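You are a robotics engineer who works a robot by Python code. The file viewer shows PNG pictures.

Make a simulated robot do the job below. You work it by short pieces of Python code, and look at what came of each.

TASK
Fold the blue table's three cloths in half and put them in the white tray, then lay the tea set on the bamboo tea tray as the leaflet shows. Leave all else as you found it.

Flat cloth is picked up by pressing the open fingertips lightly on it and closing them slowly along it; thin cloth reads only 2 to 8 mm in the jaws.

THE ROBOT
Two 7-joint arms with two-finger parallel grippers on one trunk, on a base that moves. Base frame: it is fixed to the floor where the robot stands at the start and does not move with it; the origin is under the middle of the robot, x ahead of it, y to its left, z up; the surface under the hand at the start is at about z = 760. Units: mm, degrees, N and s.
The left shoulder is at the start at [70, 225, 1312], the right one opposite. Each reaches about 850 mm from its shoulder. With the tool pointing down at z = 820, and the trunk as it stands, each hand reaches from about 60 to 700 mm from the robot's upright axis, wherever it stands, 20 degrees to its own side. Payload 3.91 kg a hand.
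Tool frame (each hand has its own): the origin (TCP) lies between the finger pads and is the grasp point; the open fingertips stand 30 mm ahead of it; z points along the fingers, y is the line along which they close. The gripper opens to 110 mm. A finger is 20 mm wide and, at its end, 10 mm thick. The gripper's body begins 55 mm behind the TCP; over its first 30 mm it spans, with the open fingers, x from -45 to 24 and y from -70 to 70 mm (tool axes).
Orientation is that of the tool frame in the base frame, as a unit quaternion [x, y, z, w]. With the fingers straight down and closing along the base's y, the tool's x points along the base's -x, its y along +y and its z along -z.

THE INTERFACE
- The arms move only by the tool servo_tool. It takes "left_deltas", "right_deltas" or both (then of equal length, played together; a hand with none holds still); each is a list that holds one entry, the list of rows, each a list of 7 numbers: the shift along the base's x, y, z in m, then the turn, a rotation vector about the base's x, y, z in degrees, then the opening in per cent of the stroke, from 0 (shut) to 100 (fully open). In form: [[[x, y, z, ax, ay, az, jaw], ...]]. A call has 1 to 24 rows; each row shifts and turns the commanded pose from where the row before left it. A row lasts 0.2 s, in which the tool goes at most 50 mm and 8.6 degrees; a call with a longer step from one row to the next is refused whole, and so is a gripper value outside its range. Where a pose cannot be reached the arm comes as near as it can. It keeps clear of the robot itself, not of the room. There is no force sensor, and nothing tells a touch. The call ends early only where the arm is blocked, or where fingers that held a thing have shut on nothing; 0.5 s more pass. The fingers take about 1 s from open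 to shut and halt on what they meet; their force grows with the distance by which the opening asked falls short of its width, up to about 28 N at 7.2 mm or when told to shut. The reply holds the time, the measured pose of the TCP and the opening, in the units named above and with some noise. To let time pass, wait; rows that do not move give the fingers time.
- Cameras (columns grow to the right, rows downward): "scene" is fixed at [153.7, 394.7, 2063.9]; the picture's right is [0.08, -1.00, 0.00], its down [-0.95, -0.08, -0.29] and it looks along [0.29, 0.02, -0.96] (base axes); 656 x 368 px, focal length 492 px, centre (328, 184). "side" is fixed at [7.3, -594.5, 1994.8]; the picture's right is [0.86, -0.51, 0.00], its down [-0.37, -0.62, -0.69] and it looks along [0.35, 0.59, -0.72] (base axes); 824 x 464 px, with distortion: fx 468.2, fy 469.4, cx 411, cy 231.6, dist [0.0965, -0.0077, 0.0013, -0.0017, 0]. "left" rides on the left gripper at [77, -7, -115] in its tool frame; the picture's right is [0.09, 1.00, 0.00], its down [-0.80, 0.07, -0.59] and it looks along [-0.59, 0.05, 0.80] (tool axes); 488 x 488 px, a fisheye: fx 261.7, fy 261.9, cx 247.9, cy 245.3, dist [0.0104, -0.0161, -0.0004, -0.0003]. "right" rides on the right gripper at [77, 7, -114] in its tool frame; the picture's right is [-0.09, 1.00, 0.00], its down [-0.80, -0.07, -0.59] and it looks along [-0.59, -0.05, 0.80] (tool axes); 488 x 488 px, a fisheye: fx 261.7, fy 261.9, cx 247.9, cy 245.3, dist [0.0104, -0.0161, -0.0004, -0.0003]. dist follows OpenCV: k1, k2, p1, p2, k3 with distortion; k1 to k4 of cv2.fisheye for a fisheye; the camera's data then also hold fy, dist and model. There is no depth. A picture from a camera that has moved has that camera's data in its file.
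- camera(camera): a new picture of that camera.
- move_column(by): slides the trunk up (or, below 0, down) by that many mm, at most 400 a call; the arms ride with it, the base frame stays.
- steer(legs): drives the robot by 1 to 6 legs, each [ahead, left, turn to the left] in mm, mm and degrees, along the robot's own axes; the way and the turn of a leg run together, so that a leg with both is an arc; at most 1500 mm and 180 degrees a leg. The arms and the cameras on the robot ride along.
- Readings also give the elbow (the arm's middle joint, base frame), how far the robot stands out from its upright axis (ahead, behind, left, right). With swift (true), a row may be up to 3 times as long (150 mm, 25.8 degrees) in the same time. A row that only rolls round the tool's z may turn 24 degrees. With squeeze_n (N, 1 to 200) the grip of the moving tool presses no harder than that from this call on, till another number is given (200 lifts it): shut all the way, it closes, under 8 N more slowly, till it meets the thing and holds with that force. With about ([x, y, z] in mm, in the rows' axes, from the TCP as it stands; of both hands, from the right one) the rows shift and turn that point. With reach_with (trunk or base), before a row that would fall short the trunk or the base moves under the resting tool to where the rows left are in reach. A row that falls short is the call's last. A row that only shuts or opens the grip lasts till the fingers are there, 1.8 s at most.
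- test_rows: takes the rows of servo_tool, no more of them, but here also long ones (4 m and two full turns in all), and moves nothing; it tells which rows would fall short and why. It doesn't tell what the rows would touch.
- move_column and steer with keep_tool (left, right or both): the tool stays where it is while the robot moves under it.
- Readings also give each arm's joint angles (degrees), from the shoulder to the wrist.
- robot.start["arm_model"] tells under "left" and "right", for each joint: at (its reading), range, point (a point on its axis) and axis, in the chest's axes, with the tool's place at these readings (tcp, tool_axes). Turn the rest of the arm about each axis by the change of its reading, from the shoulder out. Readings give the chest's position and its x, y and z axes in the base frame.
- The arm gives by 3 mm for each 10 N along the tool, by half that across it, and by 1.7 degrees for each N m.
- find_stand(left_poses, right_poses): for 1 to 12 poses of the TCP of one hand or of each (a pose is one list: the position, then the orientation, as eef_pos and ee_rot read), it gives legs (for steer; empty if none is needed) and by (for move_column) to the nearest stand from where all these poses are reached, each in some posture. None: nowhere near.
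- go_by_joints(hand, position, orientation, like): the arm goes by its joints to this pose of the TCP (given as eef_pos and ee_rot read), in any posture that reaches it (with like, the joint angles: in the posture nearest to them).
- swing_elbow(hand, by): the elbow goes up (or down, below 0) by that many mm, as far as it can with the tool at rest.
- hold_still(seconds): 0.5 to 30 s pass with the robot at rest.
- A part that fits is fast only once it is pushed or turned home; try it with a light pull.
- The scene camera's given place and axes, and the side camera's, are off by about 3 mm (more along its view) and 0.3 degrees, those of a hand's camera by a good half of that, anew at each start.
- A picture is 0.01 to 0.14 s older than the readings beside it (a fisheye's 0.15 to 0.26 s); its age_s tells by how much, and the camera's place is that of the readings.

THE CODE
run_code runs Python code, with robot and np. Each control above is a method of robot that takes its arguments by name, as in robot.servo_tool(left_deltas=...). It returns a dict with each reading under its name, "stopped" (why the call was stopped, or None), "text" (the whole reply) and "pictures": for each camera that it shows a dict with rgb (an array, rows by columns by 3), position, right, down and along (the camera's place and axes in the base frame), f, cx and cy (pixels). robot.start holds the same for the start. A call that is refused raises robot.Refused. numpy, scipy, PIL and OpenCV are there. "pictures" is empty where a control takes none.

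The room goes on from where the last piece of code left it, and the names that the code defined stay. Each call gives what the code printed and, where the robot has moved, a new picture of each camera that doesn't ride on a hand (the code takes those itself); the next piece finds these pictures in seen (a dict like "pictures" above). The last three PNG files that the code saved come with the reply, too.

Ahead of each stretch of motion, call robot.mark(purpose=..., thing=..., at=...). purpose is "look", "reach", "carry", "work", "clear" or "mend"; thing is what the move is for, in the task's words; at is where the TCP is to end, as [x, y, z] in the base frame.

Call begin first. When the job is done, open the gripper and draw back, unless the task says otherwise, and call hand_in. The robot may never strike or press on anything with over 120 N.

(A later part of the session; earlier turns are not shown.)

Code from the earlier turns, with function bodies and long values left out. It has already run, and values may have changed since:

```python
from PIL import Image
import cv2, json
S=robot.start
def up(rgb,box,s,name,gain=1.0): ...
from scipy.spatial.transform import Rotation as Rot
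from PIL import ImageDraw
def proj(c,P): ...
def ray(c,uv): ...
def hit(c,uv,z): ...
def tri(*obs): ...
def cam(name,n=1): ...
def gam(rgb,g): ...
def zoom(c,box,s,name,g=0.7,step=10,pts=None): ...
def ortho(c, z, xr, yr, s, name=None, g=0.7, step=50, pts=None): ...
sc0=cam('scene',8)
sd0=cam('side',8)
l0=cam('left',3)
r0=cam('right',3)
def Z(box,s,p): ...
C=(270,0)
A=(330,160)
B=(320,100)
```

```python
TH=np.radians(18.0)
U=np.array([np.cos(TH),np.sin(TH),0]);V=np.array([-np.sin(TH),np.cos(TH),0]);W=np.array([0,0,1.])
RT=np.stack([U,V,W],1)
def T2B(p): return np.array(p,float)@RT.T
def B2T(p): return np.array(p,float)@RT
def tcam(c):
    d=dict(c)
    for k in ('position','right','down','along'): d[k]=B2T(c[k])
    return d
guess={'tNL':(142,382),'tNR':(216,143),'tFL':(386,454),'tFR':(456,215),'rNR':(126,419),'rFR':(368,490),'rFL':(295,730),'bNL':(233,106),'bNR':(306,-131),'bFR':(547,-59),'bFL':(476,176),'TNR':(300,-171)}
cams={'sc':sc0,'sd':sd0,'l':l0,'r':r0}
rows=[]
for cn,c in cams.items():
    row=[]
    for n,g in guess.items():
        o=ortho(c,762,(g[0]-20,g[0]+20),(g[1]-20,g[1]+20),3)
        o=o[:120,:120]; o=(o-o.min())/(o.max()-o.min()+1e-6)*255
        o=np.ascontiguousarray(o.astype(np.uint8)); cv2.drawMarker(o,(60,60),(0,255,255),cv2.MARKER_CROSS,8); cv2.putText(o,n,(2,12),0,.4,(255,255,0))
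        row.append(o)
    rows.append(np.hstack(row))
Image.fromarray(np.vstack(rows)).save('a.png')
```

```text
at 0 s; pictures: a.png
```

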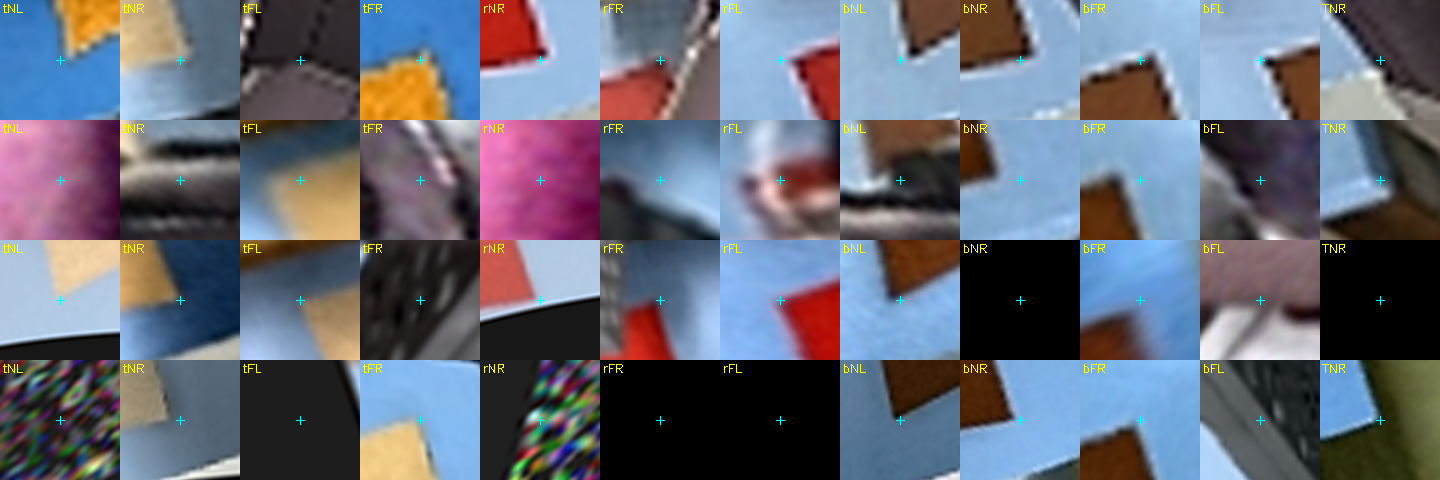

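```python
from scipy.optimize import least_squares
off={'sc':{'tNL':(8,-2),'tNR':(10,-4),'tFR':(10,-6),'rNR':(9,-4),'rFR':(7,2),'rFL':(12,0),'bNL':(9,-1),'bNR':(13,-5),'bFR':(15,-5),'bFL':(6,-1)},
'sd':{'tFL':(-34,-3),'bNR':(-22,-5),'bFR':(-21,-7)},
'l':{'tNL':(-6,-4),'tNR':(-1,1),'tFL':(2,2),'rNR':(-5,1),'rFR':(0,3),'rFL':(-2,1),'bNL':(-8,2)},
'r':{'tNR':(-13,1),'tFR':(-1,1),'bNL':(-5,-1),'bNR':(-5,0),'bFR':(-4,5)}}
obs=[]
for cn,d in off.items():
    for n,(a,b) in d.items():
        g=guess[n]; obs.append((cn,n,proj(cams[cn],[g[0]-b/3,g[1]-a/3,762])[0]))
A=(330,160);B=(320,100)
free={}
for n,a,b in [('blue',(656,548),(476,346)),('green',(813,652),(708,296)),('yellow',(818,872),(972,486)),('white',(437,452),(191,470)),
  ('s4',(945,794),(898,296)),('s3',(709,797),(763,508))]:
    obs+= [('sd',n,np.array(Z(A,6,a))),('sc',n,np.array(Z(B,6,b)))]; free[n]=tri((sd0,Z(A,6,a)),(sc0,Z(B,6,b)))[0]
for n,a,b in [('shFR',Z((390,110),6,(797,760)),Z((335,0),6,(1331,575))),('lfBR',Z((270,0),5,(648,811)),Z((335,0),6,(130,808))),('lfTL',Z((270,0),5,(296,72)),Z((75,0),5,(42,212))),('lfBL',Z((270,0),5,(179,548)),Z((75,0),5,(388,902)))]:
    obs+=[('sd',n,np.array(a)),('sc',n,np.array(b))]; free[n]=tri((sd0,a),(sc0,b))[0]
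obs.append(('r','white',proj(r0,[800-313/1.5,550-187/1.5,760])[0]))
pn=[n for n in guess if n!='TNR']; fn=list(free); cn_=list(cams)
def adj(c,x):
    d=dict(c); R=Rot.from_rotvec(np.radians(x[3:])).as_matrix(); d['position']=c['position']+x[:3]
    for k in ('right','down','along'): d[k]=R@c[k]
    return d
def unpack(x):
    cs={n:adj(cams[n],x[6*i:6*i+6]) for i,n in enumerate(cn_)}; k=24; P={}
    for n in pn: P[n]=np.array([x[k],x[k+1],x[-1]]);k+=2
    for n in fn: P[n]=x[k:k+3];k+=3
    return cs,P
def res(x):
    cs,P=unpack(x); r=[(proj(cs[c],P[n])[0]-uv)/0.45 for c,n,uv in obs]
    for i,n in enumerate(cn_):
        s=1 if n in('sc','sd') else .5
        r.append(x[6*i:6*i+3]/(2.5*s)); r.append(x[6*i+3:6*i+6]/(.22*s))
    return np.concatenate(r)
x0=np.concatenate([np.zeros(24)]+[guess[n] for n in pn]+[free[n] for n in fn]+[[762]])
sol=least_squares(res,x0); cs,P=unpack(sol.x)
print(sol.x[:24].reshape(4,6).round(2),sol.x[-1],sol.cost, np.sqrt(np.linalg.inv(sol.jac.T@sol.jac)[-1,-1]))
for n in P: print(n,P[n].round(1),B2T(P[n]).round(1))
COR={'scene':sol.x[0:6],'side':sol.x[6:12]}
```

```text
[[-0.39  1.11 -1.51  0.16  0.01 -0.08]
 [ 0.38 -0.69 -0.22 -0.22  0.09 -0.1 ]
 [ 0.09  0.67 -0.25 -0.01 -0.01  0.05]
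 [-0.09 -0.78  0.68 -0.01 -0.06 -0.  ]] 761.8887827545865 14.413039312435735 1.3087146478409455
tNL [143.2 384.5 761.9] [255.  321.4 761.9]
tNR [216.1 145.7 761.9] [250.6  71.8 761.9]
tFL [385.4 454.1 761.9] [506.9 312.8 761.9]
tFR [456.5 215.4 761.9] [500.7  63.8 761.9]
rNR [126.1 421.1 761.9] [250.  361.6 761.9]
rFR [367.  491.  761.9] [500.7 353.5 761.9]
rFL [294.6 730.7 761.9] [506.  603.9 761.9]
bNL [232.8 107.7 761.9] [254.7  30.5 761.9]
bNR [ 306.2 -130.4  761.9] [ 250.9 -218.7  761.9]
bFR [546.7 -59.  761.9] [ 501.7 -225.1  761.9]
bFL [474.9 178.6 761.9] [506.8  23.1 761.9]
blue [619.  244.4 806.4] [664.3  41.2 806.4]
green [652.3 140.1 804.3] [663.7 -68.4 804.3]
yellow [570.8  21.8 806. ] [ 549.6 -155.7  806. ]
white [549.6 369.3 806.5] [636.8 181.4 806.5]
s4 [672.8  45.2 772.4] [ 653.8 -164.9  772.4]
s3 [563.8 106.9 773.4] [569.2 -72.5 773.4]
shFR [ 667.4  -43.7 1119.8] [ 621.3 -247.8 1119.8]
lfBR [ 544.2  372.  1125.4] [ 632.5  185.6 1125.4]
lfTL [ 558.3  818.8 1384.1] [ 784.   606.2 1384.1]
lfBL [ 413.4  771.5 1126.2] [ 631.6  606.  1126.2]
at 0 s; pictures: none, as the robot has not moved
```

```python
def fixed(name,n=6): return adj(cam(name,n),COR[name])
sc0a=adj(sc0,COR['scene']); sd0a=adj(sd0,COR['side'])
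AM=S['arm_model']
def fk(side,q):
    m=AM[side]; R=np.eye(3); t=np.zeros(3); pts=[];axs=[]
    for i in range(7):
        p=np.array(m['point'][i]);a=np.array(m['axis'][i],float);a/=np.linalg.norm(a)
        pts.append(R@p+t);axs.append(R@a)
        Ri=Rot.from_rotvec(a*np.radians(q[i]-m['at'][i])).as_matrix()
        t=R@(p-Ri@p)+t; R=R@Ri
    return R@np.array(m['tcp'])+t, R@np.array(m['tool_axes']).T, np.array(pts), np.array(axs)
for s in ('left','right'):
    p,R,pts,axs=fk(s,np.zeros(7)); print(s,p.round(1),R.round(2),pts.round(1),axs.round(2),sep='\n')
ortho(tcam(sc0a),762,(200,850),(-300,700),1.4,'a.png')
ortho(tcam(sc0a),1160,(560,900),(-300,260),2.4,'b.png')
zoom(sd0,(100,100,480,464),3,'c.png',step=20)
```

```text
left
[  69.   223.9 -849. ]
[[-1.  0.  0.]
 [ 0.  1.  0.]
 [-0.  0. -1.]]
[[ 6.690e+01  1.522e+02  7.000e-01]
 [ 6.690e+01  2.222e+02  8.000e-01]
 [ 6.710e+01  2.224e+02 -8.920e+01]
 [ 8.770e+01  2.229e+02 -2.990e+02]
 [ 6.830e+01  2.234e+02 -5.841e+02]
 [ 6.850e+01  2.236e+02 -6.590e+02]
 [ 6.860e+01  2.237e+02 -7.140e+02]]
[[ 0. -1. -0.]
 [ 1. -0.  0.]
 [-0. -0.  1.]
 [-0. -1. -0.]
 [ 1. -0.  0.]
 [-0. -1. -0.]
 [-0. -0.  1.]]
right
[  69.  -226.  -850.1]
[[-1. -0.  0.]
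 [-0.  1.  0.]
 [-0.  0. -1.]]
[[ 6.690e+01 -1.578e+02  0.000e+00]
 [ 6.690e+01 -2.278e+02 -1.000e-01]
 [ 6.710e+01 -2.276e+02 -9.020e+01]
 [ 8.760e+01 -2.272e+02 -3.001e+02]
 [ 6.830e+01 -2.266e+02 -5.852e+02]
 [ 6.850e+01 -2.264e+02 -6.601e+02]
 [ 6.870e+01 -2.263e+02 -7.151e+02]]
[[ 0. -1. -0.]
 [-1.  0. -0.]
 [ 0.  0. -1.]
 [ 0. -1. -0.]
 [-1. -0. -0.]
 [ 0. -1. -0.]
 [ 0.  0. -1.]]
at 0 s; pictures: a.png, b.png, c.png
```

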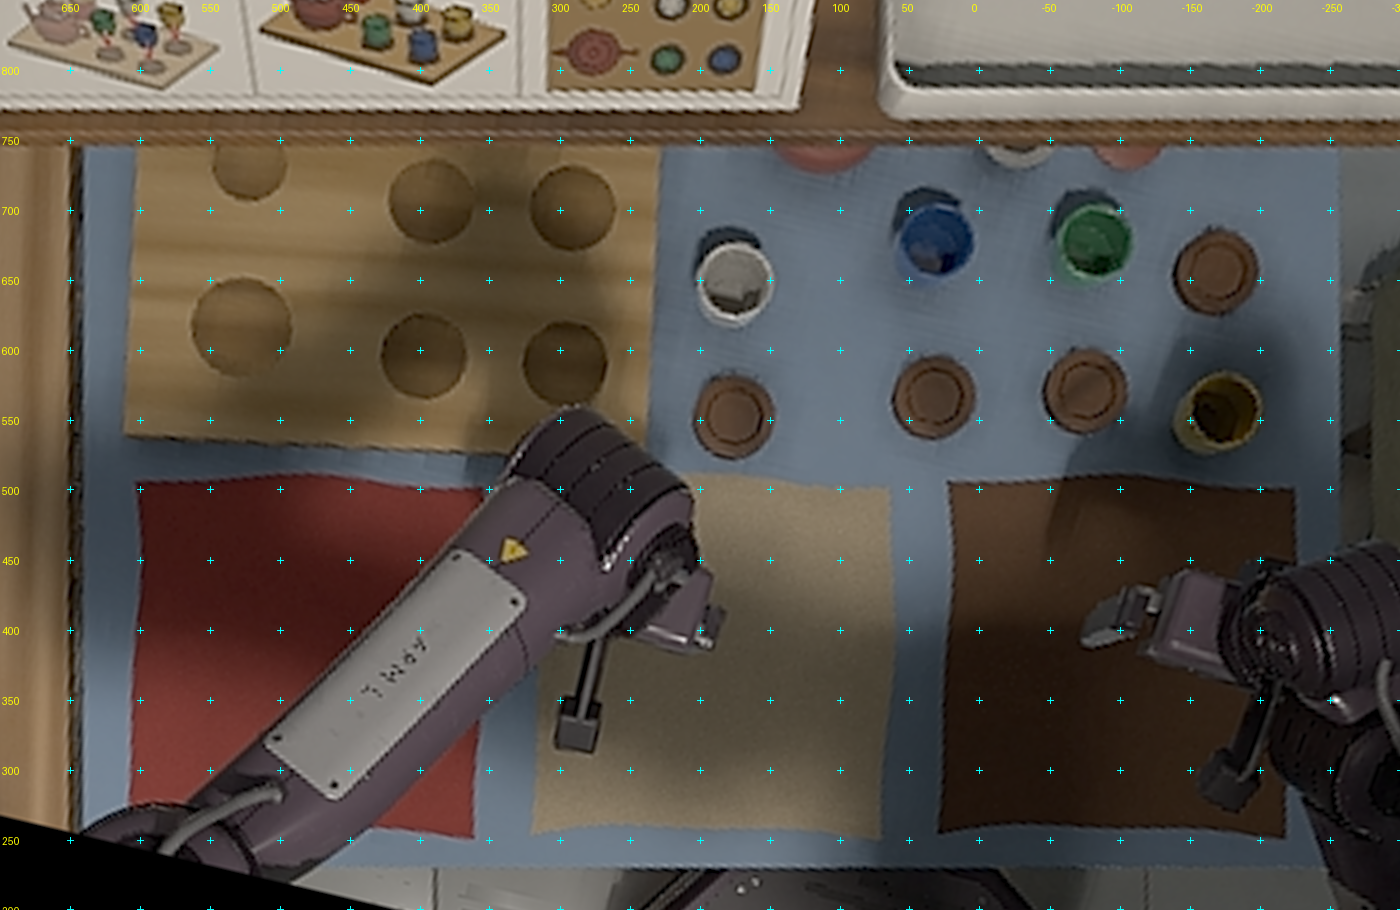

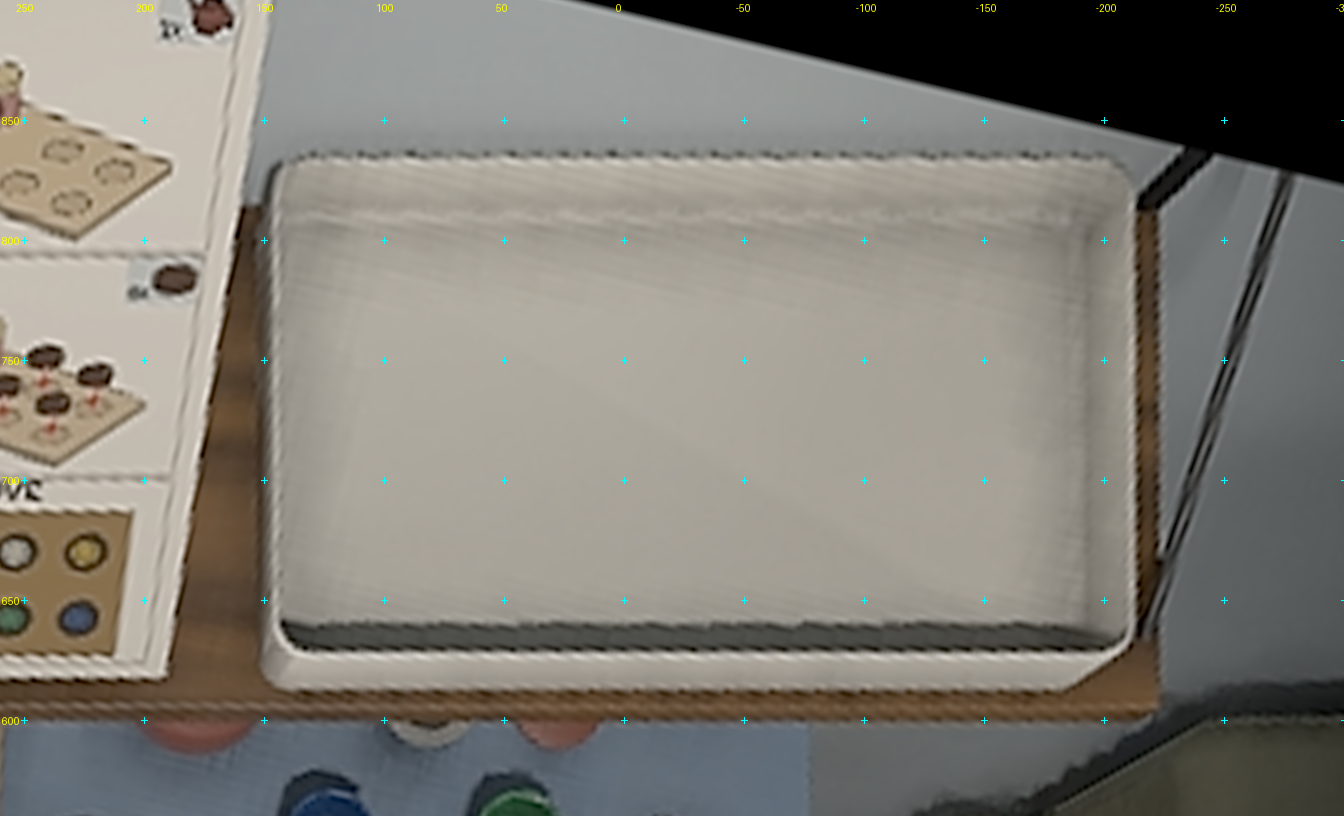

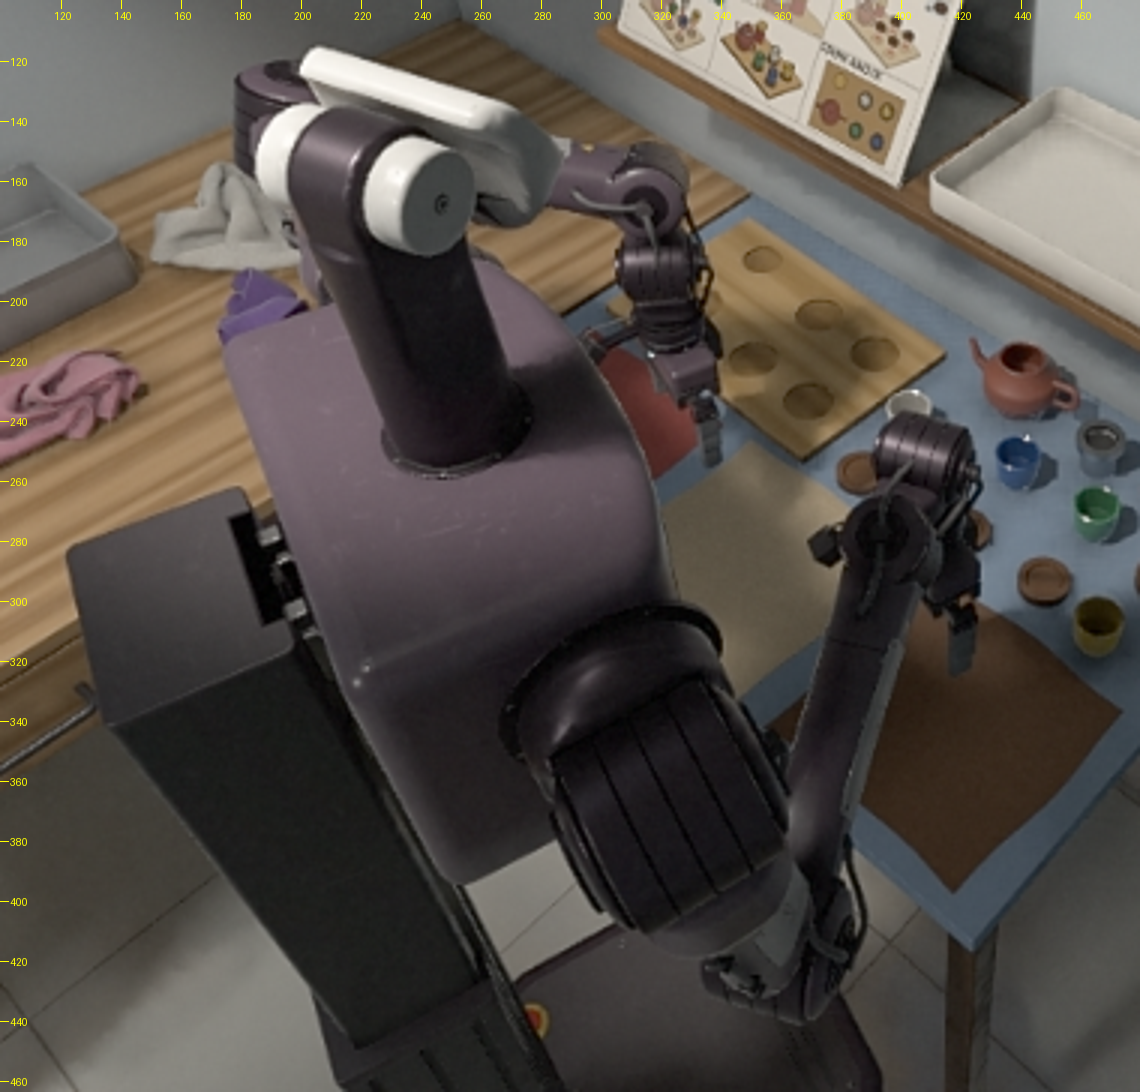

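```python
def Rtool(yaw,tilt=0,tdir=0):
    # table axes. yaw: direction of tool x (camera side), deg from +u. tilt: fingers lean toward direction tdir
    a=np.radians(yaw); x=np.array([np.cos(a),np.sin(a),0]); z=np.array([0,0,-1.]); R=np.stack([x,np.cross(z,x),z],1)
    b=np.radians(tdir); ax=np.array([np.sin(b),-np.cos(b),0])
    return Rot.from_rotvec(ax*np.radians(tilt)).as_matrix()@R
print(Rtool(90,30).round(2))
st=S
def pose(side,s=None):
    s=s or st
    return np.array(s[side+'_eef_pos'],float), Rot.from_quat(s[side+'_ee_rot']).as_matrix()
def rows_from(p0,R0,seq):
    out=[]
    for p,R,j in seq:
        out.append(list((p-p0)/1000)+list(np.degrees(Rot.from_matrix(R@R0.T).as_rotvec()))+[float(j)]); p0,R0=p,R
    return [[float(v) for v in r] for r in out]
def emu(stand,seqs,dz=0):
    # test table-frame poses as though the robot stood at stand=(u,v,heading rel. to table), trunk dz higher
    x,y,h=st['robot x, y, heading']
    Rr=Rot.from_euler('z',h-stand[2],degrees=True).as_matrix(); kw={}
    for side,seq in seqs.items():
        s2=[(Rr@(np.array(p,float)-[stand[0],stand[1],dz])+[x,y,0],Rr@R,50) for p,R in seq]
        kw[side+'_deltas']=[rows_from(*pose(side),s2)]
    return robot.test_rows(**kw)
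def clothseq(vc,side):
    sg=1 if side=='left' else -1; y=90*sg
    return [((379,vc+sg*97,860),Rtool(y)),((379,vc+sg*97,790),Rtool(y)),((379,vc+sg*97,960),Rtool(y)),((480,(vc-33)/2+sg*97,1200),Rtool(y,25)),((560,-33+sg*97,1320),Rtool(y,40)),((785,-33+sg*97,1300),Rtool(y,40)),((660,-33+sg*97,1160),Rtool(y,40))]
r=emu((130,85,0),{s:clothseq(-97,s) for s in('left','right')}); print(r)
for stand in [(130,200,0),(160,200,0)]:
  for vc in (-97,192,482):
    print(stand,vc,emu(stand,{s:clothseq(vc,s) for s in('left','right')})['text'])
zoom(r0,(100,0,380,100),5,'a.png'); zoom(sc0,(290,290,540,368),5,'b.png',g=.5)
zoom(sd0,(220,330,520,464),4.5,'c.png',g=.5)
```

```text
[[ 0.    0.87  0.5 ]
 [ 1.   -0.    0.  ]
 [ 0.    0.5  -0.87]]
{'stopped': None, 'text': "left hand would fall short: row 1, 2, 3, 4, 5, 6, 7 (row 1: joint 1, 2 at its end (1 is at the shoulder); short by 300.0 mm and 56.0 degrees; the last pose is in reach with the trunk moved by -50.0 mm; with reach_with the robot looks for a place from which the rows are in reach)\nright hand would fall short: row 1, 2, 3, 4, 5, 6, 7 (row 1: the arm would meet the robot's body; short by 327.0 mm and 84.0 degrees; another posture of the arm reaches the last pose; with reach_with the robot looks for a place from which the rows are in reach)", 'left hand would fall short': 'row 1, 2, 3, 4, 5, 6, 7 (row 1: joint 1, 2 at its end (1 is at the shoulder); short by 300.0 mm and 56.0 degrees; the last pose is in reach with the trunk moved by -50.0 mm; with reach_with the robot looks for a place from which the rows are in reach)', 'right hand would fall short': "row 1, 2, 3, 4, 5, 6, 7 (row 1: the arm would meet the robot's body; short by 327.0 mm and 84.0 degrees; another posture of the arm reaches the last pose; with reach_with the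 robot looks for a place from which the rows are in reach)", 'pictures': {}}
(130, 200, 0) -97 left hand would fall short: row 1, 2, 3, 4, 5, 6 (row 1: the arm would meet the other arm; short by 283.0 mm and 43.0 degrees; the last pose is in reach with the trunk moved by -50.0 mm; with reach_with the robot looks for a place from which the rows are in reach)
right hand would fall short: row 1, 2, 4, 5, 6, 7 (row 1: the arm would meet the robot's body; short by 429.0 mm and 85.0 degrees; another posture of the arm reaches the last pose; with reach_with the robot looks for a place from which the rows are in reach)
(130, 200, 0) 192 left hand would fall short: row 1, 2, 3, 4, 5, 6, 7 (row 1: joint 1, 2 at its end (1 is at the shoulder); short by 143.0 mm and 41.0 degrees; the last pose is in reach with the trunk moved by -50.0 mm; with reach_with the robot looks for a place from which the rows are in reach)
right hand would fall short: row 1, 2, 3, 4, 5, 6, 7 (row 1: the arm would meet the robot's body; short by 194.0 mm and 82.0 degrees; another posture of the arm reaches the last pose; with reach_with the robot looks for a place from which the rows are in reach)
(130, 200, 0) 482 left hand would fall short: row 4, 5, 6, 7 (row 4: joint 1, 4, 5 at its end (1 is at the shoulder); short by 287.0 mm and 20.0 degrees; the last pose is in reach with the trunk moved by -50.0 mm; with reach_with the robot looks for a place from which the rows are in reach)
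right hand would fall short: row 1, 2, 3, 4, 5, 6, 7 (row 1: the arm would meet the robot's body; short by 173.0 mm and 70.0 degrees; another posture of the arm reaches the last pose; with reach_with the robot looks for a place from which the rows are in reach)
(160, 200, 0) -97 left hand would fall short: row 1, 2, 3, 4, 5, 6 (row 1: the arm would meet the other arm; short by 277.0 mm and 42.0 degrees; the last pose is in reach with the trunk moved by -100.0 mm; with reach_with the robot looks for a place from which the rows are in reach)
right hand would fall short: row 1, 2, 3, 4, 5, 6, 7 (row 1: the arm would meet the robot's body; short by 436.0 mm and 85.0 degrees; another posture of the arm reaches the last pose; with reach_with the robot looks for a place from which the rows are in reach)
(160, 200, 0) 192 left hand would fall short: row 1, 2, 3, 4, 5, 6, 7 (row 1: joint 1, 2 at its end (1 is at the shoulder); short by 148.0 mm and 42.0 degrees; the last pose is in reach with the trunk moved by -100.0 mm; with reach_with the robot looks for a place from which the rows are in reach)
right hand would fall short: row 1, 2, 3, 4, 5, 6, 7 (row 1: the arm would meet the robot's body; short by 211.0 mm and 82.0 degrees; another posture of the arm reaches the last pose; with reach_with the robot looks for a place from which the rows are in reach)
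(160, 200, 0) 482 left hand would fall short: row 4, 5, 6, 7 (row 4: joint 4 at its end (1 is at the shoulder); short by 338.0 mm and 23.0 degrees; the last pose is in reach with the trunk moved by -100.0 mm; with reach_with the robot looks for a place from which the rows are in reach)
right hand would fall short: row 1, 2, 3, 4, 5, 6, 7 (row 1: the arm would meet the robot's body; short by 180.0 mm and 67.0 degrees; another posture of the arm reaches the last pose; with reach_with the robot looks for a place from which the rows are in reach)
at 0 s; pictures: scene, side, a.png, b.png, c.png
```

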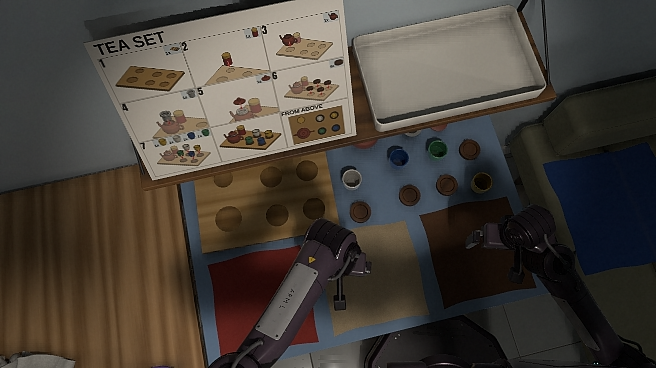

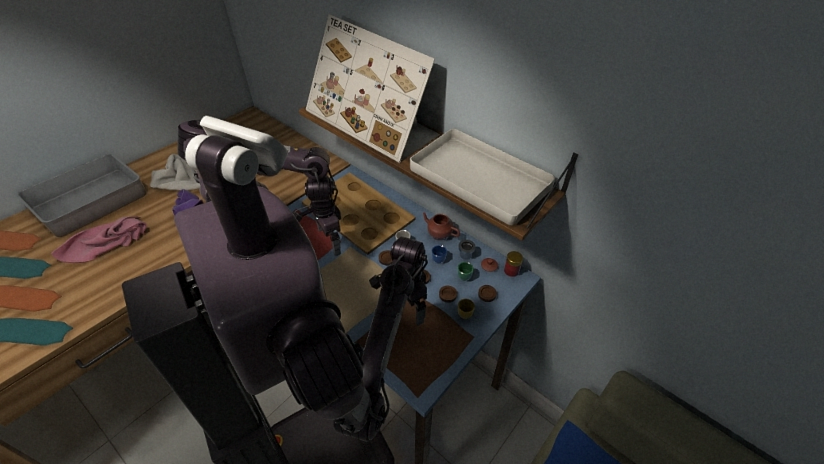

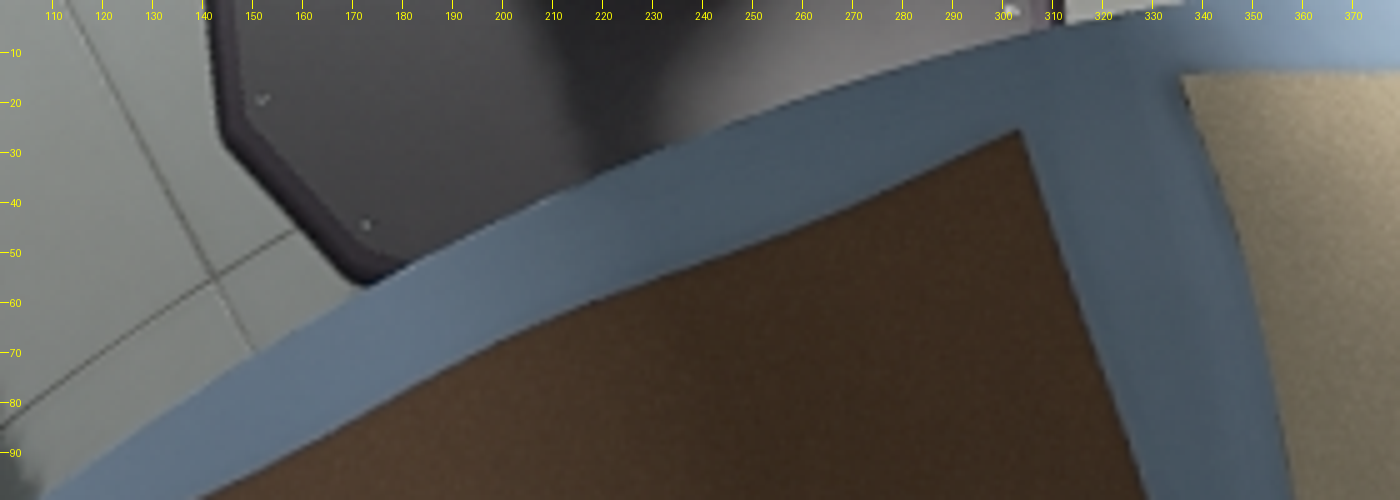

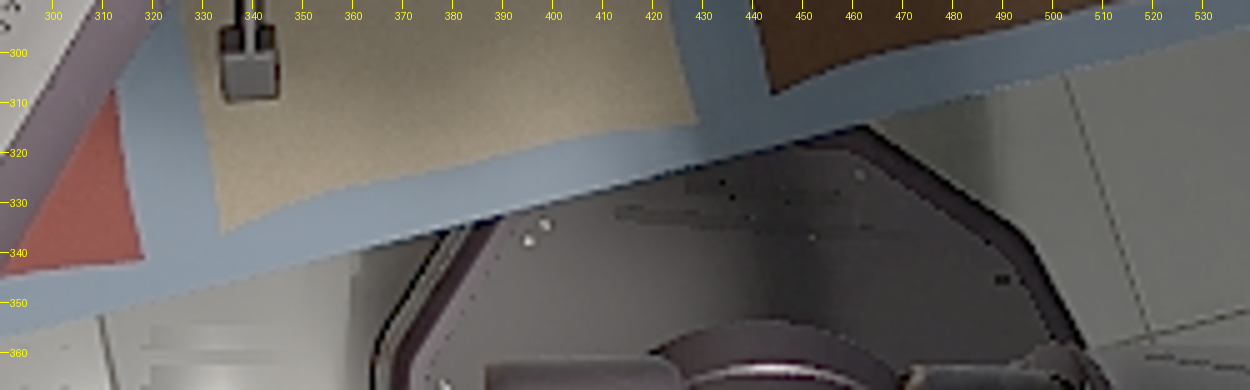

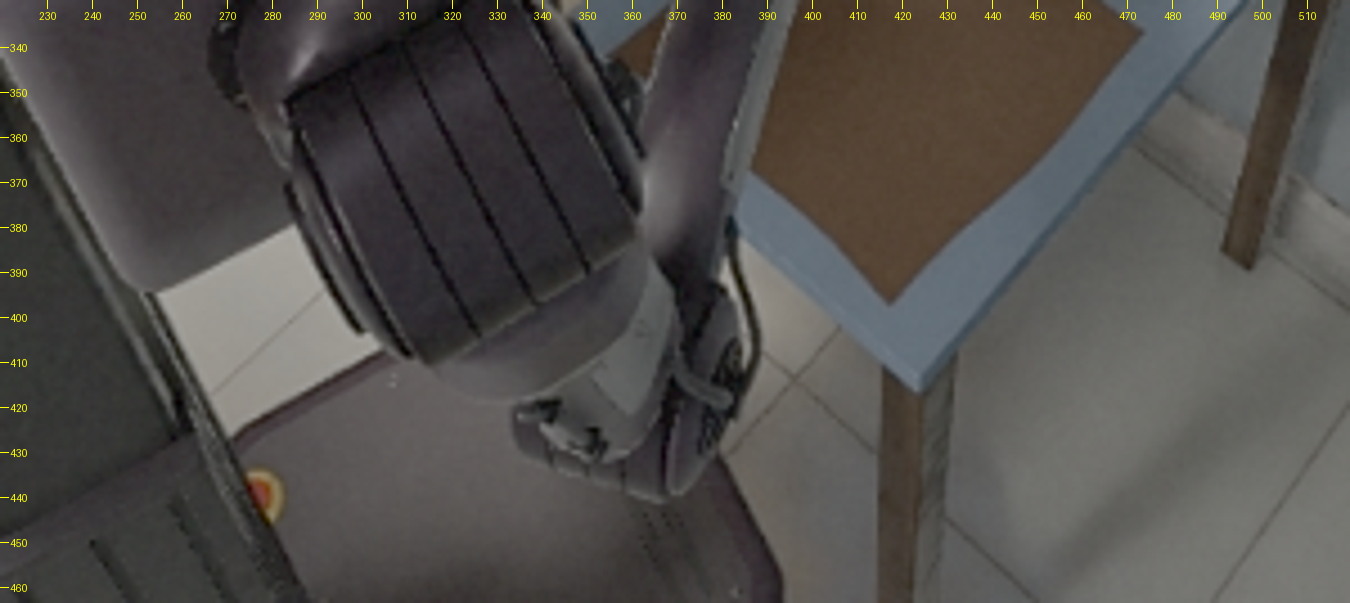

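```python
LO=np.array(AM['left']['range'])[:,0];HI=np.array(AM['left']['range'])[:,1]
def rv(R): return Rot.from_matrix(R).as_rotvec()
_M={}
for s in AM:
    a=np.array(AM[s]['axis'],float);a/=np.linalg.norm(a,axis=1)[:,None]
    K=[np.array([[0,-v[2],v[1]],[v[2],0,-v[0]],[-v[1],v[0],0]]) for v in a]
    ta=Rot.from_matrix(np.array(AM[s]['tool_axes']).T).as_matrix()
    _M[s]=(np.array(AM[s]['point']),a,K,[k@k for k in K],np.array(AM[s]['at']),np.array(AM[s]['tcp']),ta)
I3=np.eye(3)
def fk(side,q):
    P,a,K,K2,at,tcp,ta=_M[side]; R=I3;t=np.zeros(3);pts=np.zeros((7,3));axs=np.zeros((7,3)); d=np.radians(q-at); sn=np.sin(d);cs=1-np.cos(d)
    for i in range(7):
        pts[i]=R@P[i]+t;axs[i]=R@a[i]
        R=R@(I3+sn[i]*K[i]+cs[i]*K2[i]); t=pts[i]-R@P[i]
    return R@tcp+t,R@ta,pts,axs
def jac(p,pts,axs): return np.vstack([np.cross(axs,p-pts).T,axs.T*200])
def ik(side,p,R,q0,it=60,lim=True):
    q=np.array(q0,float)
    for i in range(it):
        pp,RR,pts,axs=fk(side,q); e=np.r_[p-pp,200*rv(R@RR.T)]; n=np.linalg.norm(e)
        if n<.2: break
        J=jac(pp,pts,axs); e2=e*min(1,100/n)
        dq=np.degrees(J.T@np.linalg.solve(J@J.T+25*np.eye(6),e2))
        if lim:
            bad=((q<=LO)&(dq<0))|((q>=HI)&(dq>0))
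            if bad.any():
                J[:,bad]=0; dq=np.degrees(J.T@np.linalg.solve(J@J.T+25*np.eye(6),e2))
        q=q+dq
        if lim: q=np.clip(q,LO,HI)
    return q,n
rng=np.random.default_rng(0)
def family(side,p,R,n=40):
    out=[]
    for i in range(n):
        q0=rng.uniform(LO,HI); q0[6]*=.5
        q,e=ik(side,p,R,q0,40)
        if e<1: out.append(q)
    out.sort(key=lambda q:q[1]); return out
def inchest(stand,cz,p,R):
    Rr=Rot.from_euler('z',-stand[2],degrees=True).as_matrix()
    return Rr@(np.array(p,float)-[stand[0],stand[1],cz])-[3,2,0],Rr@R
def showfam(side,stand,cz,p,R,k=6,n=40):
    f=family(side,*inchest(stand,cz,p,R),n=n); print(side,p,len(f))
    for q in [f[i] for i in sorted(set(np.linspace(0,len(f)-1,k).astype(int)))] if f else []:
        print('    ',q.round(0),'elbow',fk(side,q)[2][3].round(0),'margin',np.minimum(q-LO,HI-q).min().round(0))
for side in('left','right'):
    for p,R in [clothseq(-97,side)[i] for i in (1,2,3,5,6)]: showfam(side,(100,70,0),1312,p,R)
```

```text
left (379, 0, 790) 9
     [ -11.  -23.  -44.   79.   83.  -66. -128.] elbow [  28.   93. -268.] margin 0.0
     [ -11.  -23.  -44.   79.   83.  -66. -128.] elbow [  28.   93. -268.] margin 0.0
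     [  61.   -2. -112.   83.  -66.  -26.   86.] elbow [ 325.  192. -151.] margin 18.0
     [  59.   -1. -110.   83.  -67.  -28.   84.] elbow [ 320.  196. -159.] margin 17.0
     [ -2.  -0. -60.  89.  38. -88. -67.] elbow [  68.  205. -299.] margin 23.0
     [ -2.   3. -53.  91.  -9. -88. -28.] elbow [  70.  221. -300.] margin 26.0
left (379, 0, 960) 7
     [ 113.  -14. -123.  112.  -46.    8.  122.] elbow [335. 134. 104.] margin 9.0
     [ 101.   -8. -116.  110.  -61.    2.  115.] elbow [357. 164.  52.] margin 15.0
     [  90.   -3. -107.  108.  -74.   -5.  110.] elbow [365. 187.  -6.] margin 10.0
     [  88.   -3. -106.  107.  -76.   -7.  110.] elbow [365. 189. -15.] margin 8.0
     [  82.   -1. -101.  106.  -82.  -11.  108.] elbow [363. 196. -44.] margin 2.0
     [ 80.  -1. -99. 106. -84. -12. 107.] elbow [361. 198. -55.] margin 0.0
left (480, 32.0, 1200) 4
     [ 140.    6. -103.  119.  -69.   17.  113.] elbow [264. 232. 228.] margin 15.0
     [132.   7. -97. 118. -77.  13. 111.] elbow [291. 237. 201.] margin 7.0
     [126.   7. -92. 117. -84.   9. 110.] elbow [310. 239. 177.] margin 0.0
     [126.   7. -93. 117. -84.  10. 110.] elbow [309. 239. 179.] margin 0.0
left (785, 64, 1300) 17
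     [  70.  -16.   -9.   63.  -55. -100.  -20.] elbow [345. 139. -77.] margin 7.0
     [  66.  -13.  -20.   71.  -14. -100.  -53.] elbow [ 340.  149. -102.] margin 10.0
     [  66.  -12.  -25.   71.    7. -100.  -69.] elbow [ 340.  152. -103.] margin 11.0
     [ 127.   -1. -118.   60.  -64.   12.   65.] elbow [310. 197. 176.] margin 20.0
     [117.   1. -98.  54. -76.  -6.  53.] elbow [335. 209. 136.] margin 8.0
     [111.   2. -85.  51. -81. -17.  48.] elbow [346. 211. 111.] margin 3.0
left (660, 64, 1160) 15
     [  34.  -22.  -11.   97.  -78. -113.   -4.] elbow [ 238.  106. -217.] margin 1.0
     [  34.  -16.  -17.  100.  -65. -109.  -10.] elbow [ 242.  132. -226.] margin 6.0
     [  37.    0.  -37.  105.   -8. -103.  -45.] elbow [ 259.  212. -230.] margin 12.0
     [  48.    8.  -57.  102.   46. -105.  -79.] elbow [ 298.  245. -190.] margin 10.0
     [107.  14. -97.  97. -80. -24.  82.] elbow [351. 274.  85.] margin 4.0
     [102.  14. -92.  96. -84. -28.  80.] elbow [356. 277.  63.] margin 0.0
right (379, -194, 790) 22
     [-15. -23.  13. 107.  80. -71. 171.] elbow [  15. -114. -274.] margin 0.0
     [ -20.  -13.    4.  108.   74.  -78. -172.] elbow [ -16. -159. -281.] margin 0.0
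     [-25.   3.  17. 109. -68. -80. -36.] elbow [ -40. -249. -280.] margin 16.0
     [-11.  49. -23. 109. -69. -50.  14.] elbow [  47. -449. -203.] margin 15.0
     [  58.   63. -111.  112.  -46.  -30.   39.] elbow [ 191. -488.  -86.] margin 32.0
     [ 37.  65. -86. 111. -52. -34.  33.] elbow [ 155. -492. -114.] margin 32.0
right (379, -194, 960) 25
     [ -23.  -23.   22.  140.  -30. -112.  -91.] elbow [ -27. -117. -263.] margin 0.0
     [ -29.   -8.   11.  140.   -6. -111.  -99.] elbow [ -58. -187. -270.] margin 4.0
     [ -26.   30.  -12.  139.   55. -115. -117.] elbow [ -30. -374. -245.] margin 0.0
     [  99.   75. -123.  138.  -71.  -16.   60.] elbow [ 163. -513.    4.] margin 6.0
     [ 54.  77. -75. 137. -82. -20.  58.] elbow [ 142. -515.  -48.] margin 2.0
     [-44. 147.   3. 140. -26.  -7.  72.] elbow [ 255. -391.  169.] margin 0.0
right (480, -162.0, 1200) 13
     [ 160.   63. -130.  144.  -76.   12.   75.] elbow [ 131. -488.  136.] margin 0.0
     [ 152.   65. -122.  143.  -80.   11.   75.] elbow [ 142. -493.  120.] margin 1.0
     [ 144.   67. -113.  143.  -84.   10.   74.] elbow [ 152. -497.  104.] margin 0.0
     [-34. 113.  65. 143. -83.  10.  75.] elbow [ 150. -496.  107.] margin 1.0
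     [-12. 121.  40. 144. -69.  13.  76.] elbow [ 115. -478.  159.] margin 0.0
     [-11. 121.  39. 144. -69.  13.  76.] elbow [ 115. -477.  161.] margin 0.0
right (785, -130, 1300) 27
     [  68.  -13.   26.   73.  -77. -113.  -32.] elbow [ 348. -170.  -91.] margin 2.0
     [  64.    7.  -23.   79.   59. -108. -128.] elbow [ 345. -256. -112.] margin 7.0
     [104.  33. -74.  71. -84. -21.  34.] elbow [ 320. -375.   69.] margin 0.0
     [-66. 146.  89.  74. -77. -10.  39.] elbow [ 305. -379.  106.] margin 0.0
     [-58. 147.  75.  76. -70.  -2.  43.] elbow [ 292. -375.  134.] margin 0.0
     [-58. 147.  75.  76. -70.  -2.  43.] elbow [ 292. -375.  134.] margin 0.0
right (660, -130, 1160) 27
     [  30.  -22.   21.  115.  -68. -108.  -49.] elbow [ 222. -120. -234.] margin 1.0
     [  24.   12.  -16.  119.   31. -102. -102.] elbow [ 206. -283. -261.] margin 13.0
     [ 145.   34. -147.  118.  -41.   -9.   73.] elbow [ 227. -389.  197.] margin 0.0
     [ 83.  52. -68. 113. -84. -32.  53.] elbow [ 266. -453.  -19.] margin 0.0
     [ 92.  53. -80. 114. -79. -28.  55.] elbow [ 261. -457.    9.] margin 5.0
     [-34. 147.  31. 118. -39.  -9.  74.] elbow [ 226. -383.  203.] margin 0.0
at 0 s; pictures: none, as the robot has not moved
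```

```python
print(tri((r0,Z((100,0),5,(220,137))),(sc0a,Z((290,290),5,(1030,238)))))
print(tri((r0,Z((100,0),5,(357,286))),(sc0a,Z((290,290),5,(866,125)))))
print('far leg foot',B2T(hit(sd0a,Z((220,330),4.5,(1252,270)),0)))
for z in (400,500,600,700): print(z,B2T(hit(sd0a,Z((220,330),4.5,(916,500)),z)).round(),B2T(hit(sd0a,Z((220,330),4.5,(880,500)),z)).round())
def interp(seq,step=40,ang=7):
    out=[seq[0]]
    for (p0,R0),(p1,R1) in zip(seq,seq[1:]):
        p0=np.array(p0,float);p1=np.array(p1,float);w=rv(R1@R0.T)
        n=int(max(1,np.ceil(np.linalg.norm(p1-p0)/step),np.ceil(np.degrees(np.linalg.norm(w))/ang)))
        out+=[(p0+(p1-p0)*k/n,Rot.from_rotvec(w*k/n).as_matrix()@R0) for k in range(1,n+1)]
    return out
def cost(q): return np.sum(np.exp(-(q-LO)/12)+np.exp(-(HI-q)/12))+ (q[4]/60)**2*.1
def settle(side,p,R,q,n=6):
    q,e=ik(side,p,R,q)
    for i in range(n):
        pp,RR,pts,axs=fk(side,q); nv=np.linalg.svd(jac(pp,pts,axs))[2][-1]
        c=[cost(q+s*nv) for s in(-3,0,3)]; k=int(np.argmin(c))
        if k==1: break
        q2,e2=ik(side,p,R,np.clip(q+(k-1)*3*nv,LO,HI))
        if e2>max(e,.5): break
        q,e=q2,e2
    return q,e
QD={'left':np.array([10,10,-30,90,0,-85,-30.]),'right':np.array([10,10,-30,90,0,-85,-80.])}
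def sim(side,stand,cz,seq,q=None,verbose=False):
    q=QD[side] if q is None else q; qs=[];es=[]
    for i,(p,R) in enumerate(interp(seq)):
        q,e=settle(side,*inchest(stand,cz,p,R),q,30 if i==0 else 3); qs.append(q);es.append(e)
        if verbose: print(np.round(p),q.round(0),round(e,1),fk(side,q)[2][3].round())
    qs=np.array(qs); m=np.minimum(qs-LO,HI-qs)
    return round(max(es),1),m.min(0).round(0),qs
def clothseq(vc,side):
    sg=1 if side=='left' else -1; y=90*sg
    return [((379,vc+sg*97,860),Rtool(y)),((379,vc+sg*97,790),Rtool(y)),((385,vc+sg*97,930),Rtool(y,5)),((480,(vc-33)/2+sg*97,1180),Rtool(y,35)),((560,-33+sg*97,1300),Rtool(y,45)),((785,-33+sg*97,1290),Rtool(y,45)),((660,-33+sg*97,1160),Rtool(y,45))]
for stand in [(60,50,0),(110,70,0),(110,130,0)]:
  for cz in (1312,1400):
    for vc in (-97,192):
        print(stand,cz,vc,[sim(s,stand,cz,clothseq(vc,s))[:2] for s in('left','right')])
```

```text
(array([177.7, -83.4, 653.6]), [[15.5, -4.6], [9.4, -0.2]])
(array([233.7, -36.5, 590.8]), [[28.8, -5.8], [18.0, 0.6]])
far leg foot [ 777.10197052 -243.93841427    0.        ]
400 [ 282. -221.  400.] [ 265. -202.  400.]
500 [ 253. -243.  500.] [ 237. -225.  500.]
600 [ 225. -265.  600.] [ 210. -248.  600.]
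700 [ 196. -287.  700.] [ 182. -271.  700.]
(60, 50, 0) 1312 -97 [(np.float64(344.8), array([ 46.,   0.,  60.,   0.,   9.,   0., 101.])), (np.float64(232.4), array([ 40.,   0., 109.,   0.,   4.,   0.,  62.]))]
(60, 50, 0) 1312 192 [(np.float64(58.4), array([ 40.,   0., 105.,   0.,  35.,   0.,  62.])), (np.float64(221.2), array([44.,  0., 86.,  0., 13.,  0., 77.]))]
(60, 50, 0) 1400 -97 [(np.float64(0.2), array([ 66.,  18.,  87.,  20.,  66.,   3., 108.])), (np.float64(0.2), array([ 39.,  17., 131.,   1.,  49.,   6.,  79.]))]
(60, 50, 0) 1400 192 [(np.float64(0.2), array([ 39.,  18., 102.,   4.,  50.,   3.,  92.])), (np.float64(0.2), array([65., 23., 93.,  8., 67.,  6., 80.]))]
(110, 70, 0) 1312 -97 [(np.float64(338.3), array([ 45.,   0.,  69.,   0.,  27.,   0., 102.])), (np.float64(199.9), array([ 0.,  0., 84.,  0.,  0.,  0., 51.]))]
(110, 70, 0) 1312 192 [(np.float64(77.7), array([30.,  0., 63.,  0.,  0.,  0., 66.])), (np.float64(173.9), array([52.,  0., 87.,  0.,  0.,  0., 60.]))]
(110, 70, 0) 1400 -97 [(np.float64(32.2), array([ 64.,  19.,  78.,  15.,  59.,   0., 112.])), (np.float64(36.9), array([ 33.,   0., 125.,   0.,  35.,   2.,  80.]))]
(110, 70, 0) 1400 192 [(np.float64(30.0), array([ 29.,   0.,  93.,   0.,   6.,   0., 107.])), (np.float64(3.5), array([59., 24., 51.,  0.,  9.,  0., 75.]))]
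(110, 130, 0) 1312 -97 [(np.float64(442.6), array([ 56.,   0.,  36.,   0.,  10.,   0., 110.])), (np.float64(252.7), array([ 34.,   0., 103.,   0.,   0.,   0.,  35.]))]
(110, 130, 0) 1312 192 [(np.float64(259.7), array([34.,  0., 76.,  0., 27.,  0., 88.])), (np.float64(224.0), array([51.,  0., 93.,  0.,  0.,  0., 51.]))]
(110, 130, 0) 1400 -97 [(np.float64(23.9), array([ 70.,  14.,  74.,  24.,  53.,   0., 121.])), (np.float64(149.1), array([ 38.,   1., 103.,   0.,   0.,   0.,  26.]))]
(110, 130, 0) 1400 192 [(np.float64(29.7), array([ 32.,  14.,  83.,   3.,  53.,   0., 114.])), (np.float64(117.8), array([49., 16.,  0.,  0.,  0.,  0., 61.]))]
at 0 s; pictures: none, as the robot has not moved
```

```python
def clothseq(vc,side,hw=97):
    sg=1 if side=='left' else -1; y=90*sg
    return [((379,vc+sg*hw,860),Rtool(y)),((379,vc+sg*hw,790),Rtool(y)),((385,vc+sg*hw,900),Rtool(y,5)),((490,(vc*2-33)/3+sg*hw,1050),Rtool(y,25)),((560,-33+sg*hw,1310),Rtool(y,50)),((790,-33+sg*hw,1300),Rtool(y,50)),((670,-33+sg*hw,1165),Rtool(y,38))]
def f2(r): return (float(r[0]),r[1].astype(int).tolist())
for stand in [(40,40,0),(70,50,0),(70,100,0)]:
  for cz in (1430,):
    for vc in (-97,192):
        print(stand,cz,vc,[f2(sim(s,stand,cz,clothseq(vc,s))) for s in('left','right')])
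for stand in [(40,260,0),(70,260,0),(70,320,0),(70,250,15)]:
    print(stand,[f2(sim(s,stand,1430,clothseq(482,s)[:3])) for s in('left','right')])
for s in('left','right'): sim(s,(70,50,0),1430,clothseq(-97,s),verbose=True)
```

```text
(40, 40, 0) 1430 -97 [(0.2, [69, 23, 94, 23, 58, 12, 117]), (0.2, [45, 25, 127, 12, 49, 17, 79])]
(40, 40, 0) 1430 192 [(0.2, [45, 24, 100, 18, 48, 12, 96]), (0.2, [70, 21, 93, 12, 60, 17, 86])]
(70, 50, 0) 1430 -97 [(0.2, [67, 24, 88, 19, 63, 9, 118]), (0.2, [40, 23, 129, 6, 45, 16, 83])]
(70, 50, 0) 1430 192 [(0.2, [40, 24, 96, 14, 44, 9, 102]), (0.2, [67, 25, 92, 6, 62, 16, 83])]
(70, 100, 0) 1430 -97 [(0.2, [72, 16, 83, 26, 62, 7, 125]), (0.2, [42, 10, 125, 5, 35, 16, 67])]
(70, 100, 0) 1430 192 [(0.2, [41, 20, 89, 18, 53, 7, 111]), (0.2, [61, 23, 98, 5, 56, 16, 67])]
(40, 260, 0) [(0.2, [49, 23, 123, 42, 39, 37, 100]), (0.1, [78, 9, 89, 38, 59, 33, 153])]
(70, 260, 0) [(0.2, [44, 24, 123, 39, 32, 40, 106]), (0.2, [75, 12, 85, 44, 62, 32, 153])]
(70, 320, 0) [(0.2, [41, 29, 136, 36, 41, 40, 113]), (0.2, [69, 22, 90, 56, 62, 31, 145])]
(70, 250, 15) [(0.2, [54, 25, 138, 46, 49, 35, 93]), (0.2, [70, 23, 93, 57, 60, 30, 157])]
[379   0 860] [  1.   2. -49.  81. -13. -80. -28.] 0.2 [  85.  219. -299.]
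[379.   0. 825.] [  5.   2. -51.  73. -18. -74. -22.] 0.1 [ 104.  219. -297.]
[379.   0. 790.] [  9.   1. -55.  63. -21. -66. -15.] 0.2 [ 126.  213. -294.]
[381.   0. 827.] [  6.   4. -54.  74. -19. -73. -18.] 0.0 [ 110.  225. -297.]
[383.   0. 863.] [  3.   5. -53.  83. -14. -78. -24.] 0.0 [  95.  232. -298.]
[385.   0. 900.] [  1.   6. -53.  91.  -7. -84. -29.] 0.2 [  87.  238. -299.]
[406.   4. 930.] [  3.   8. -55.  95.  -2. -86. -32.] 0.1 [  97.  248. -297.]
[427.   9. 960.] [  6.  10. -56.  99.   1. -88. -34.] 0.1 [ 112.  257. -294.]
[448.  13. 990.] [ 10.  11. -57. 103.   1. -89. -33.] 0.0 [ 128.  265. -290.]
[ 469.   17. 1020.] [ 13.  13. -58. 105.   3. -91. -34.] 0.2 [ 145.  271. -285.]
[ 490.   21. 1050.] [ 17.  14. -58. 108.   3. -92. -34.] 0.0 [ 162.  277. -279.]
[ 500.   27. 1087.] [ 20.  15. -58. 112.   3. -94. -34.] 0.0 [ 176.  284. -272.]
[ 510.   34. 1124.] [ 23.  16. -59. 115.   5. -97. -35.] 0.0 [ 192.  290. -264.]
[ 520.   40. 1161.] [ 26.  17. -58. 119.   5. -99. -36.] 0.0 [ 206.  292. -256.]
[ 530.   46. 1199.] [  29.   17.  -56.  121.    4. -102.  -36.] 0.0 [ 220.  293. -248.]
[ 540.   52. 1236.] [  33.   17.  -55.  123.    6. -104.  -39.] 0.0 [ 236.  293. -237.]
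[ 550.   58. 1273.] [  36.   16.  -53.  124.    5. -105.  -40.] 0.0 [ 250.  290. -228.]
[ 560.   64. 1310.] [  40.   16.  -51.  125.    7. -106.  -44.] 0.0 [ 265.  289. -215.]
[ 598.   64. 1308.] [  40.   13.  -48.  118.    7. -102.  -48.] 0.0 [ 268.  277. -216.]
[ 637.   64. 1307.] [ 41.  10. -45. 111.   7. -97. -51.] 0.0 [ 273.  263. -215.]
[ 675.   64. 1305.] [ 42.   7. -41. 103.   6. -93. -54.] 0.0 [ 279.  247. -210.]
[ 713.   64. 1303.] [ 44.   4. -37.  95.  -1. -88. -51.] 0.2 [ 289.  232. -202.]
[ 752.   64. 1302.] [ 48.   2. -35.  86.  -9. -83. -47.] 0.2 [ 303.  223. -185.]
[ 790.   64. 1300.] [ 54.   1. -34.  75. -15. -78. -41.] 0.0 [ 320.  216. -161.]
[ 766.   64. 1273.] [ 50.   2. -34.  80. -18. -80. -38.] 0.1 [ 307.  223. -181.]
[ 742.   64. 1246.] [ 44.   3. -35.  85. -14. -82. -42.] 0.1 [ 289.  225. -202.]
[ 718.   64. 1219.] [ 39.   3. -36.  89.  -9. -84. -45.] 0.1 [ 271.  229. -220.]
[ 694.   64. 1192.] [ 35.   5. -37.  92.  -7. -85. -46.] 0.1 [ 253.  235. -235.]
[ 670.   64. 1165.] [ 31.   6. -39.  95.  -4. -86. -47.] 0.1 [ 235.  241. -248.]
[ 379 -194  860] [-23.   7.   5. 100. -34. -75. -59.] 0.0 [ -30. -265. -282.]
[ 379. -194.  825.] [-20.  14.  -2.  93. -34. -68. -51.] 0.2 [ -14. -297. -281.]
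[ 379. -194.  790.] [-16.  19. -10.  84. -33. -61. -46.] 0.0 [   9. -322. -280.]
[ 381. -194.  827.] [-19.  18.  -6.  93. -37. -65. -43.] 0.0 [  -9. -320. -276.]
[ 383. -194.  863.] [-23.  13.   1. 101. -39. -70. -48.] 0.2 [ -30. -296. -277.]
[ 385. -194.  900.] [-26.   7.   7. 109. -39. -76. -55.] 0.0 [ -45. -264. -277.]
[ 406. -190.  930.] [-26.   4.   8. 114. -36. -77. -59.] 0.2 [ -44. -251. -279.]
[ 427. -185.  960.] [-25.   2.   7. 117. -32. -78. -63.] 0.2 [ -40. -241. -281.]
[ 448. -181.  990.] [-24.   1.   6. 121. -26. -80. -69.] 0.0 [ -34. -233. -283.]
[ 469. -177. 1020.] [-22.   0.   4. 124. -19. -81. -74.] 0.0 [ -25. -230. -286.]
[ 490. -173. 1050.] [-19.   1.   2. 126. -12. -81. -80.] 0.0 [ -13. -231. -290.]
[ 500. -167. 1087.] [-18.   2.  -1. 130.  -4. -83. -84.] 0.0 [  -5. -238. -292.]
[ 510. -160. 1124.] [-15.   5.  -5. 133.   4. -86. -87.] 0.0 [  10. -253. -294.]
[ 520. -154. 1161.] [-11.   9.  -9. 135.  11. -88. -88.] 0.0 [  33. -273. -295.]
[ 530. -148. 1199.] [ -5.  14. -14. 137.  19. -91. -89.] 0.0 [  63. -296. -293.]
[ 540. -142. 1236.] [  2.  18. -17. 138.  23. -94. -89.] 0.2 [  95. -314. -287.]
[ 550. -136. 1273.] [  8.  19. -18. 138.  22. -97. -86.] 0.0 [ 126. -318. -281.]
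[ 560. -130. 1310.] [ 14.  18. -18. 138.  18. -99. -83.] 0.1 [ 156. -313. -274.]
[ 598. -130. 1308.] [ 18.  14. -17. 130.  18. -97. -86.] 0.0 [ 177. -293. -272.]
[ 637. -130. 1307.] [ 22.  10. -16. 123.  18. -94. -89.] 0.0 [ 197. -274. -267.]
[ 675. -130. 1305.] [ 26.   6. -13. 115.  12. -90. -88.] 0.1 [ 216. -254. -260.]
[ 713. -130. 1303.] [ 30.   3. -10. 106.   5. -87. -84.] 0.2 [ 236. -242. -248.]
[ 752. -130. 1302.] [ 36.   3.  -8.  97.  -2. -83. -79.] 0.2 [ 258. -238. -232.]
[ 790. -130. 1300.] [ 41.   3.  -8.  87.  -9. -78. -73.] 0.0 [ 281. -241. -211.]
[ 766. -130. 1273.] [ 37.   4.  -7.  92. -16. -80. -67.] 0.0 [ 262. -247. -228.]
[ 742. -130. 1246.] [ 32.   4.  -7.  96. -18. -81. -64.] 0.1 [ 241. -248. -244.]
[ 718. -130. 1219.] [ 26.   4.  -7. 100. -14. -83. -68.] 0.1 [ 217. -246. -260.]
[ 694. -130. 1192.] [ 21.   4.  -8. 103. -10. -83. -72.] 0.1 [ 193. -246. -273.]
[ 670. -130. 1165.] [ 16.   4.  -8. 106.  -8. -84. -73.] 0.1 [ 168. -247. -283.]
at 0 s; pictures: none, as the robot has not moved
```

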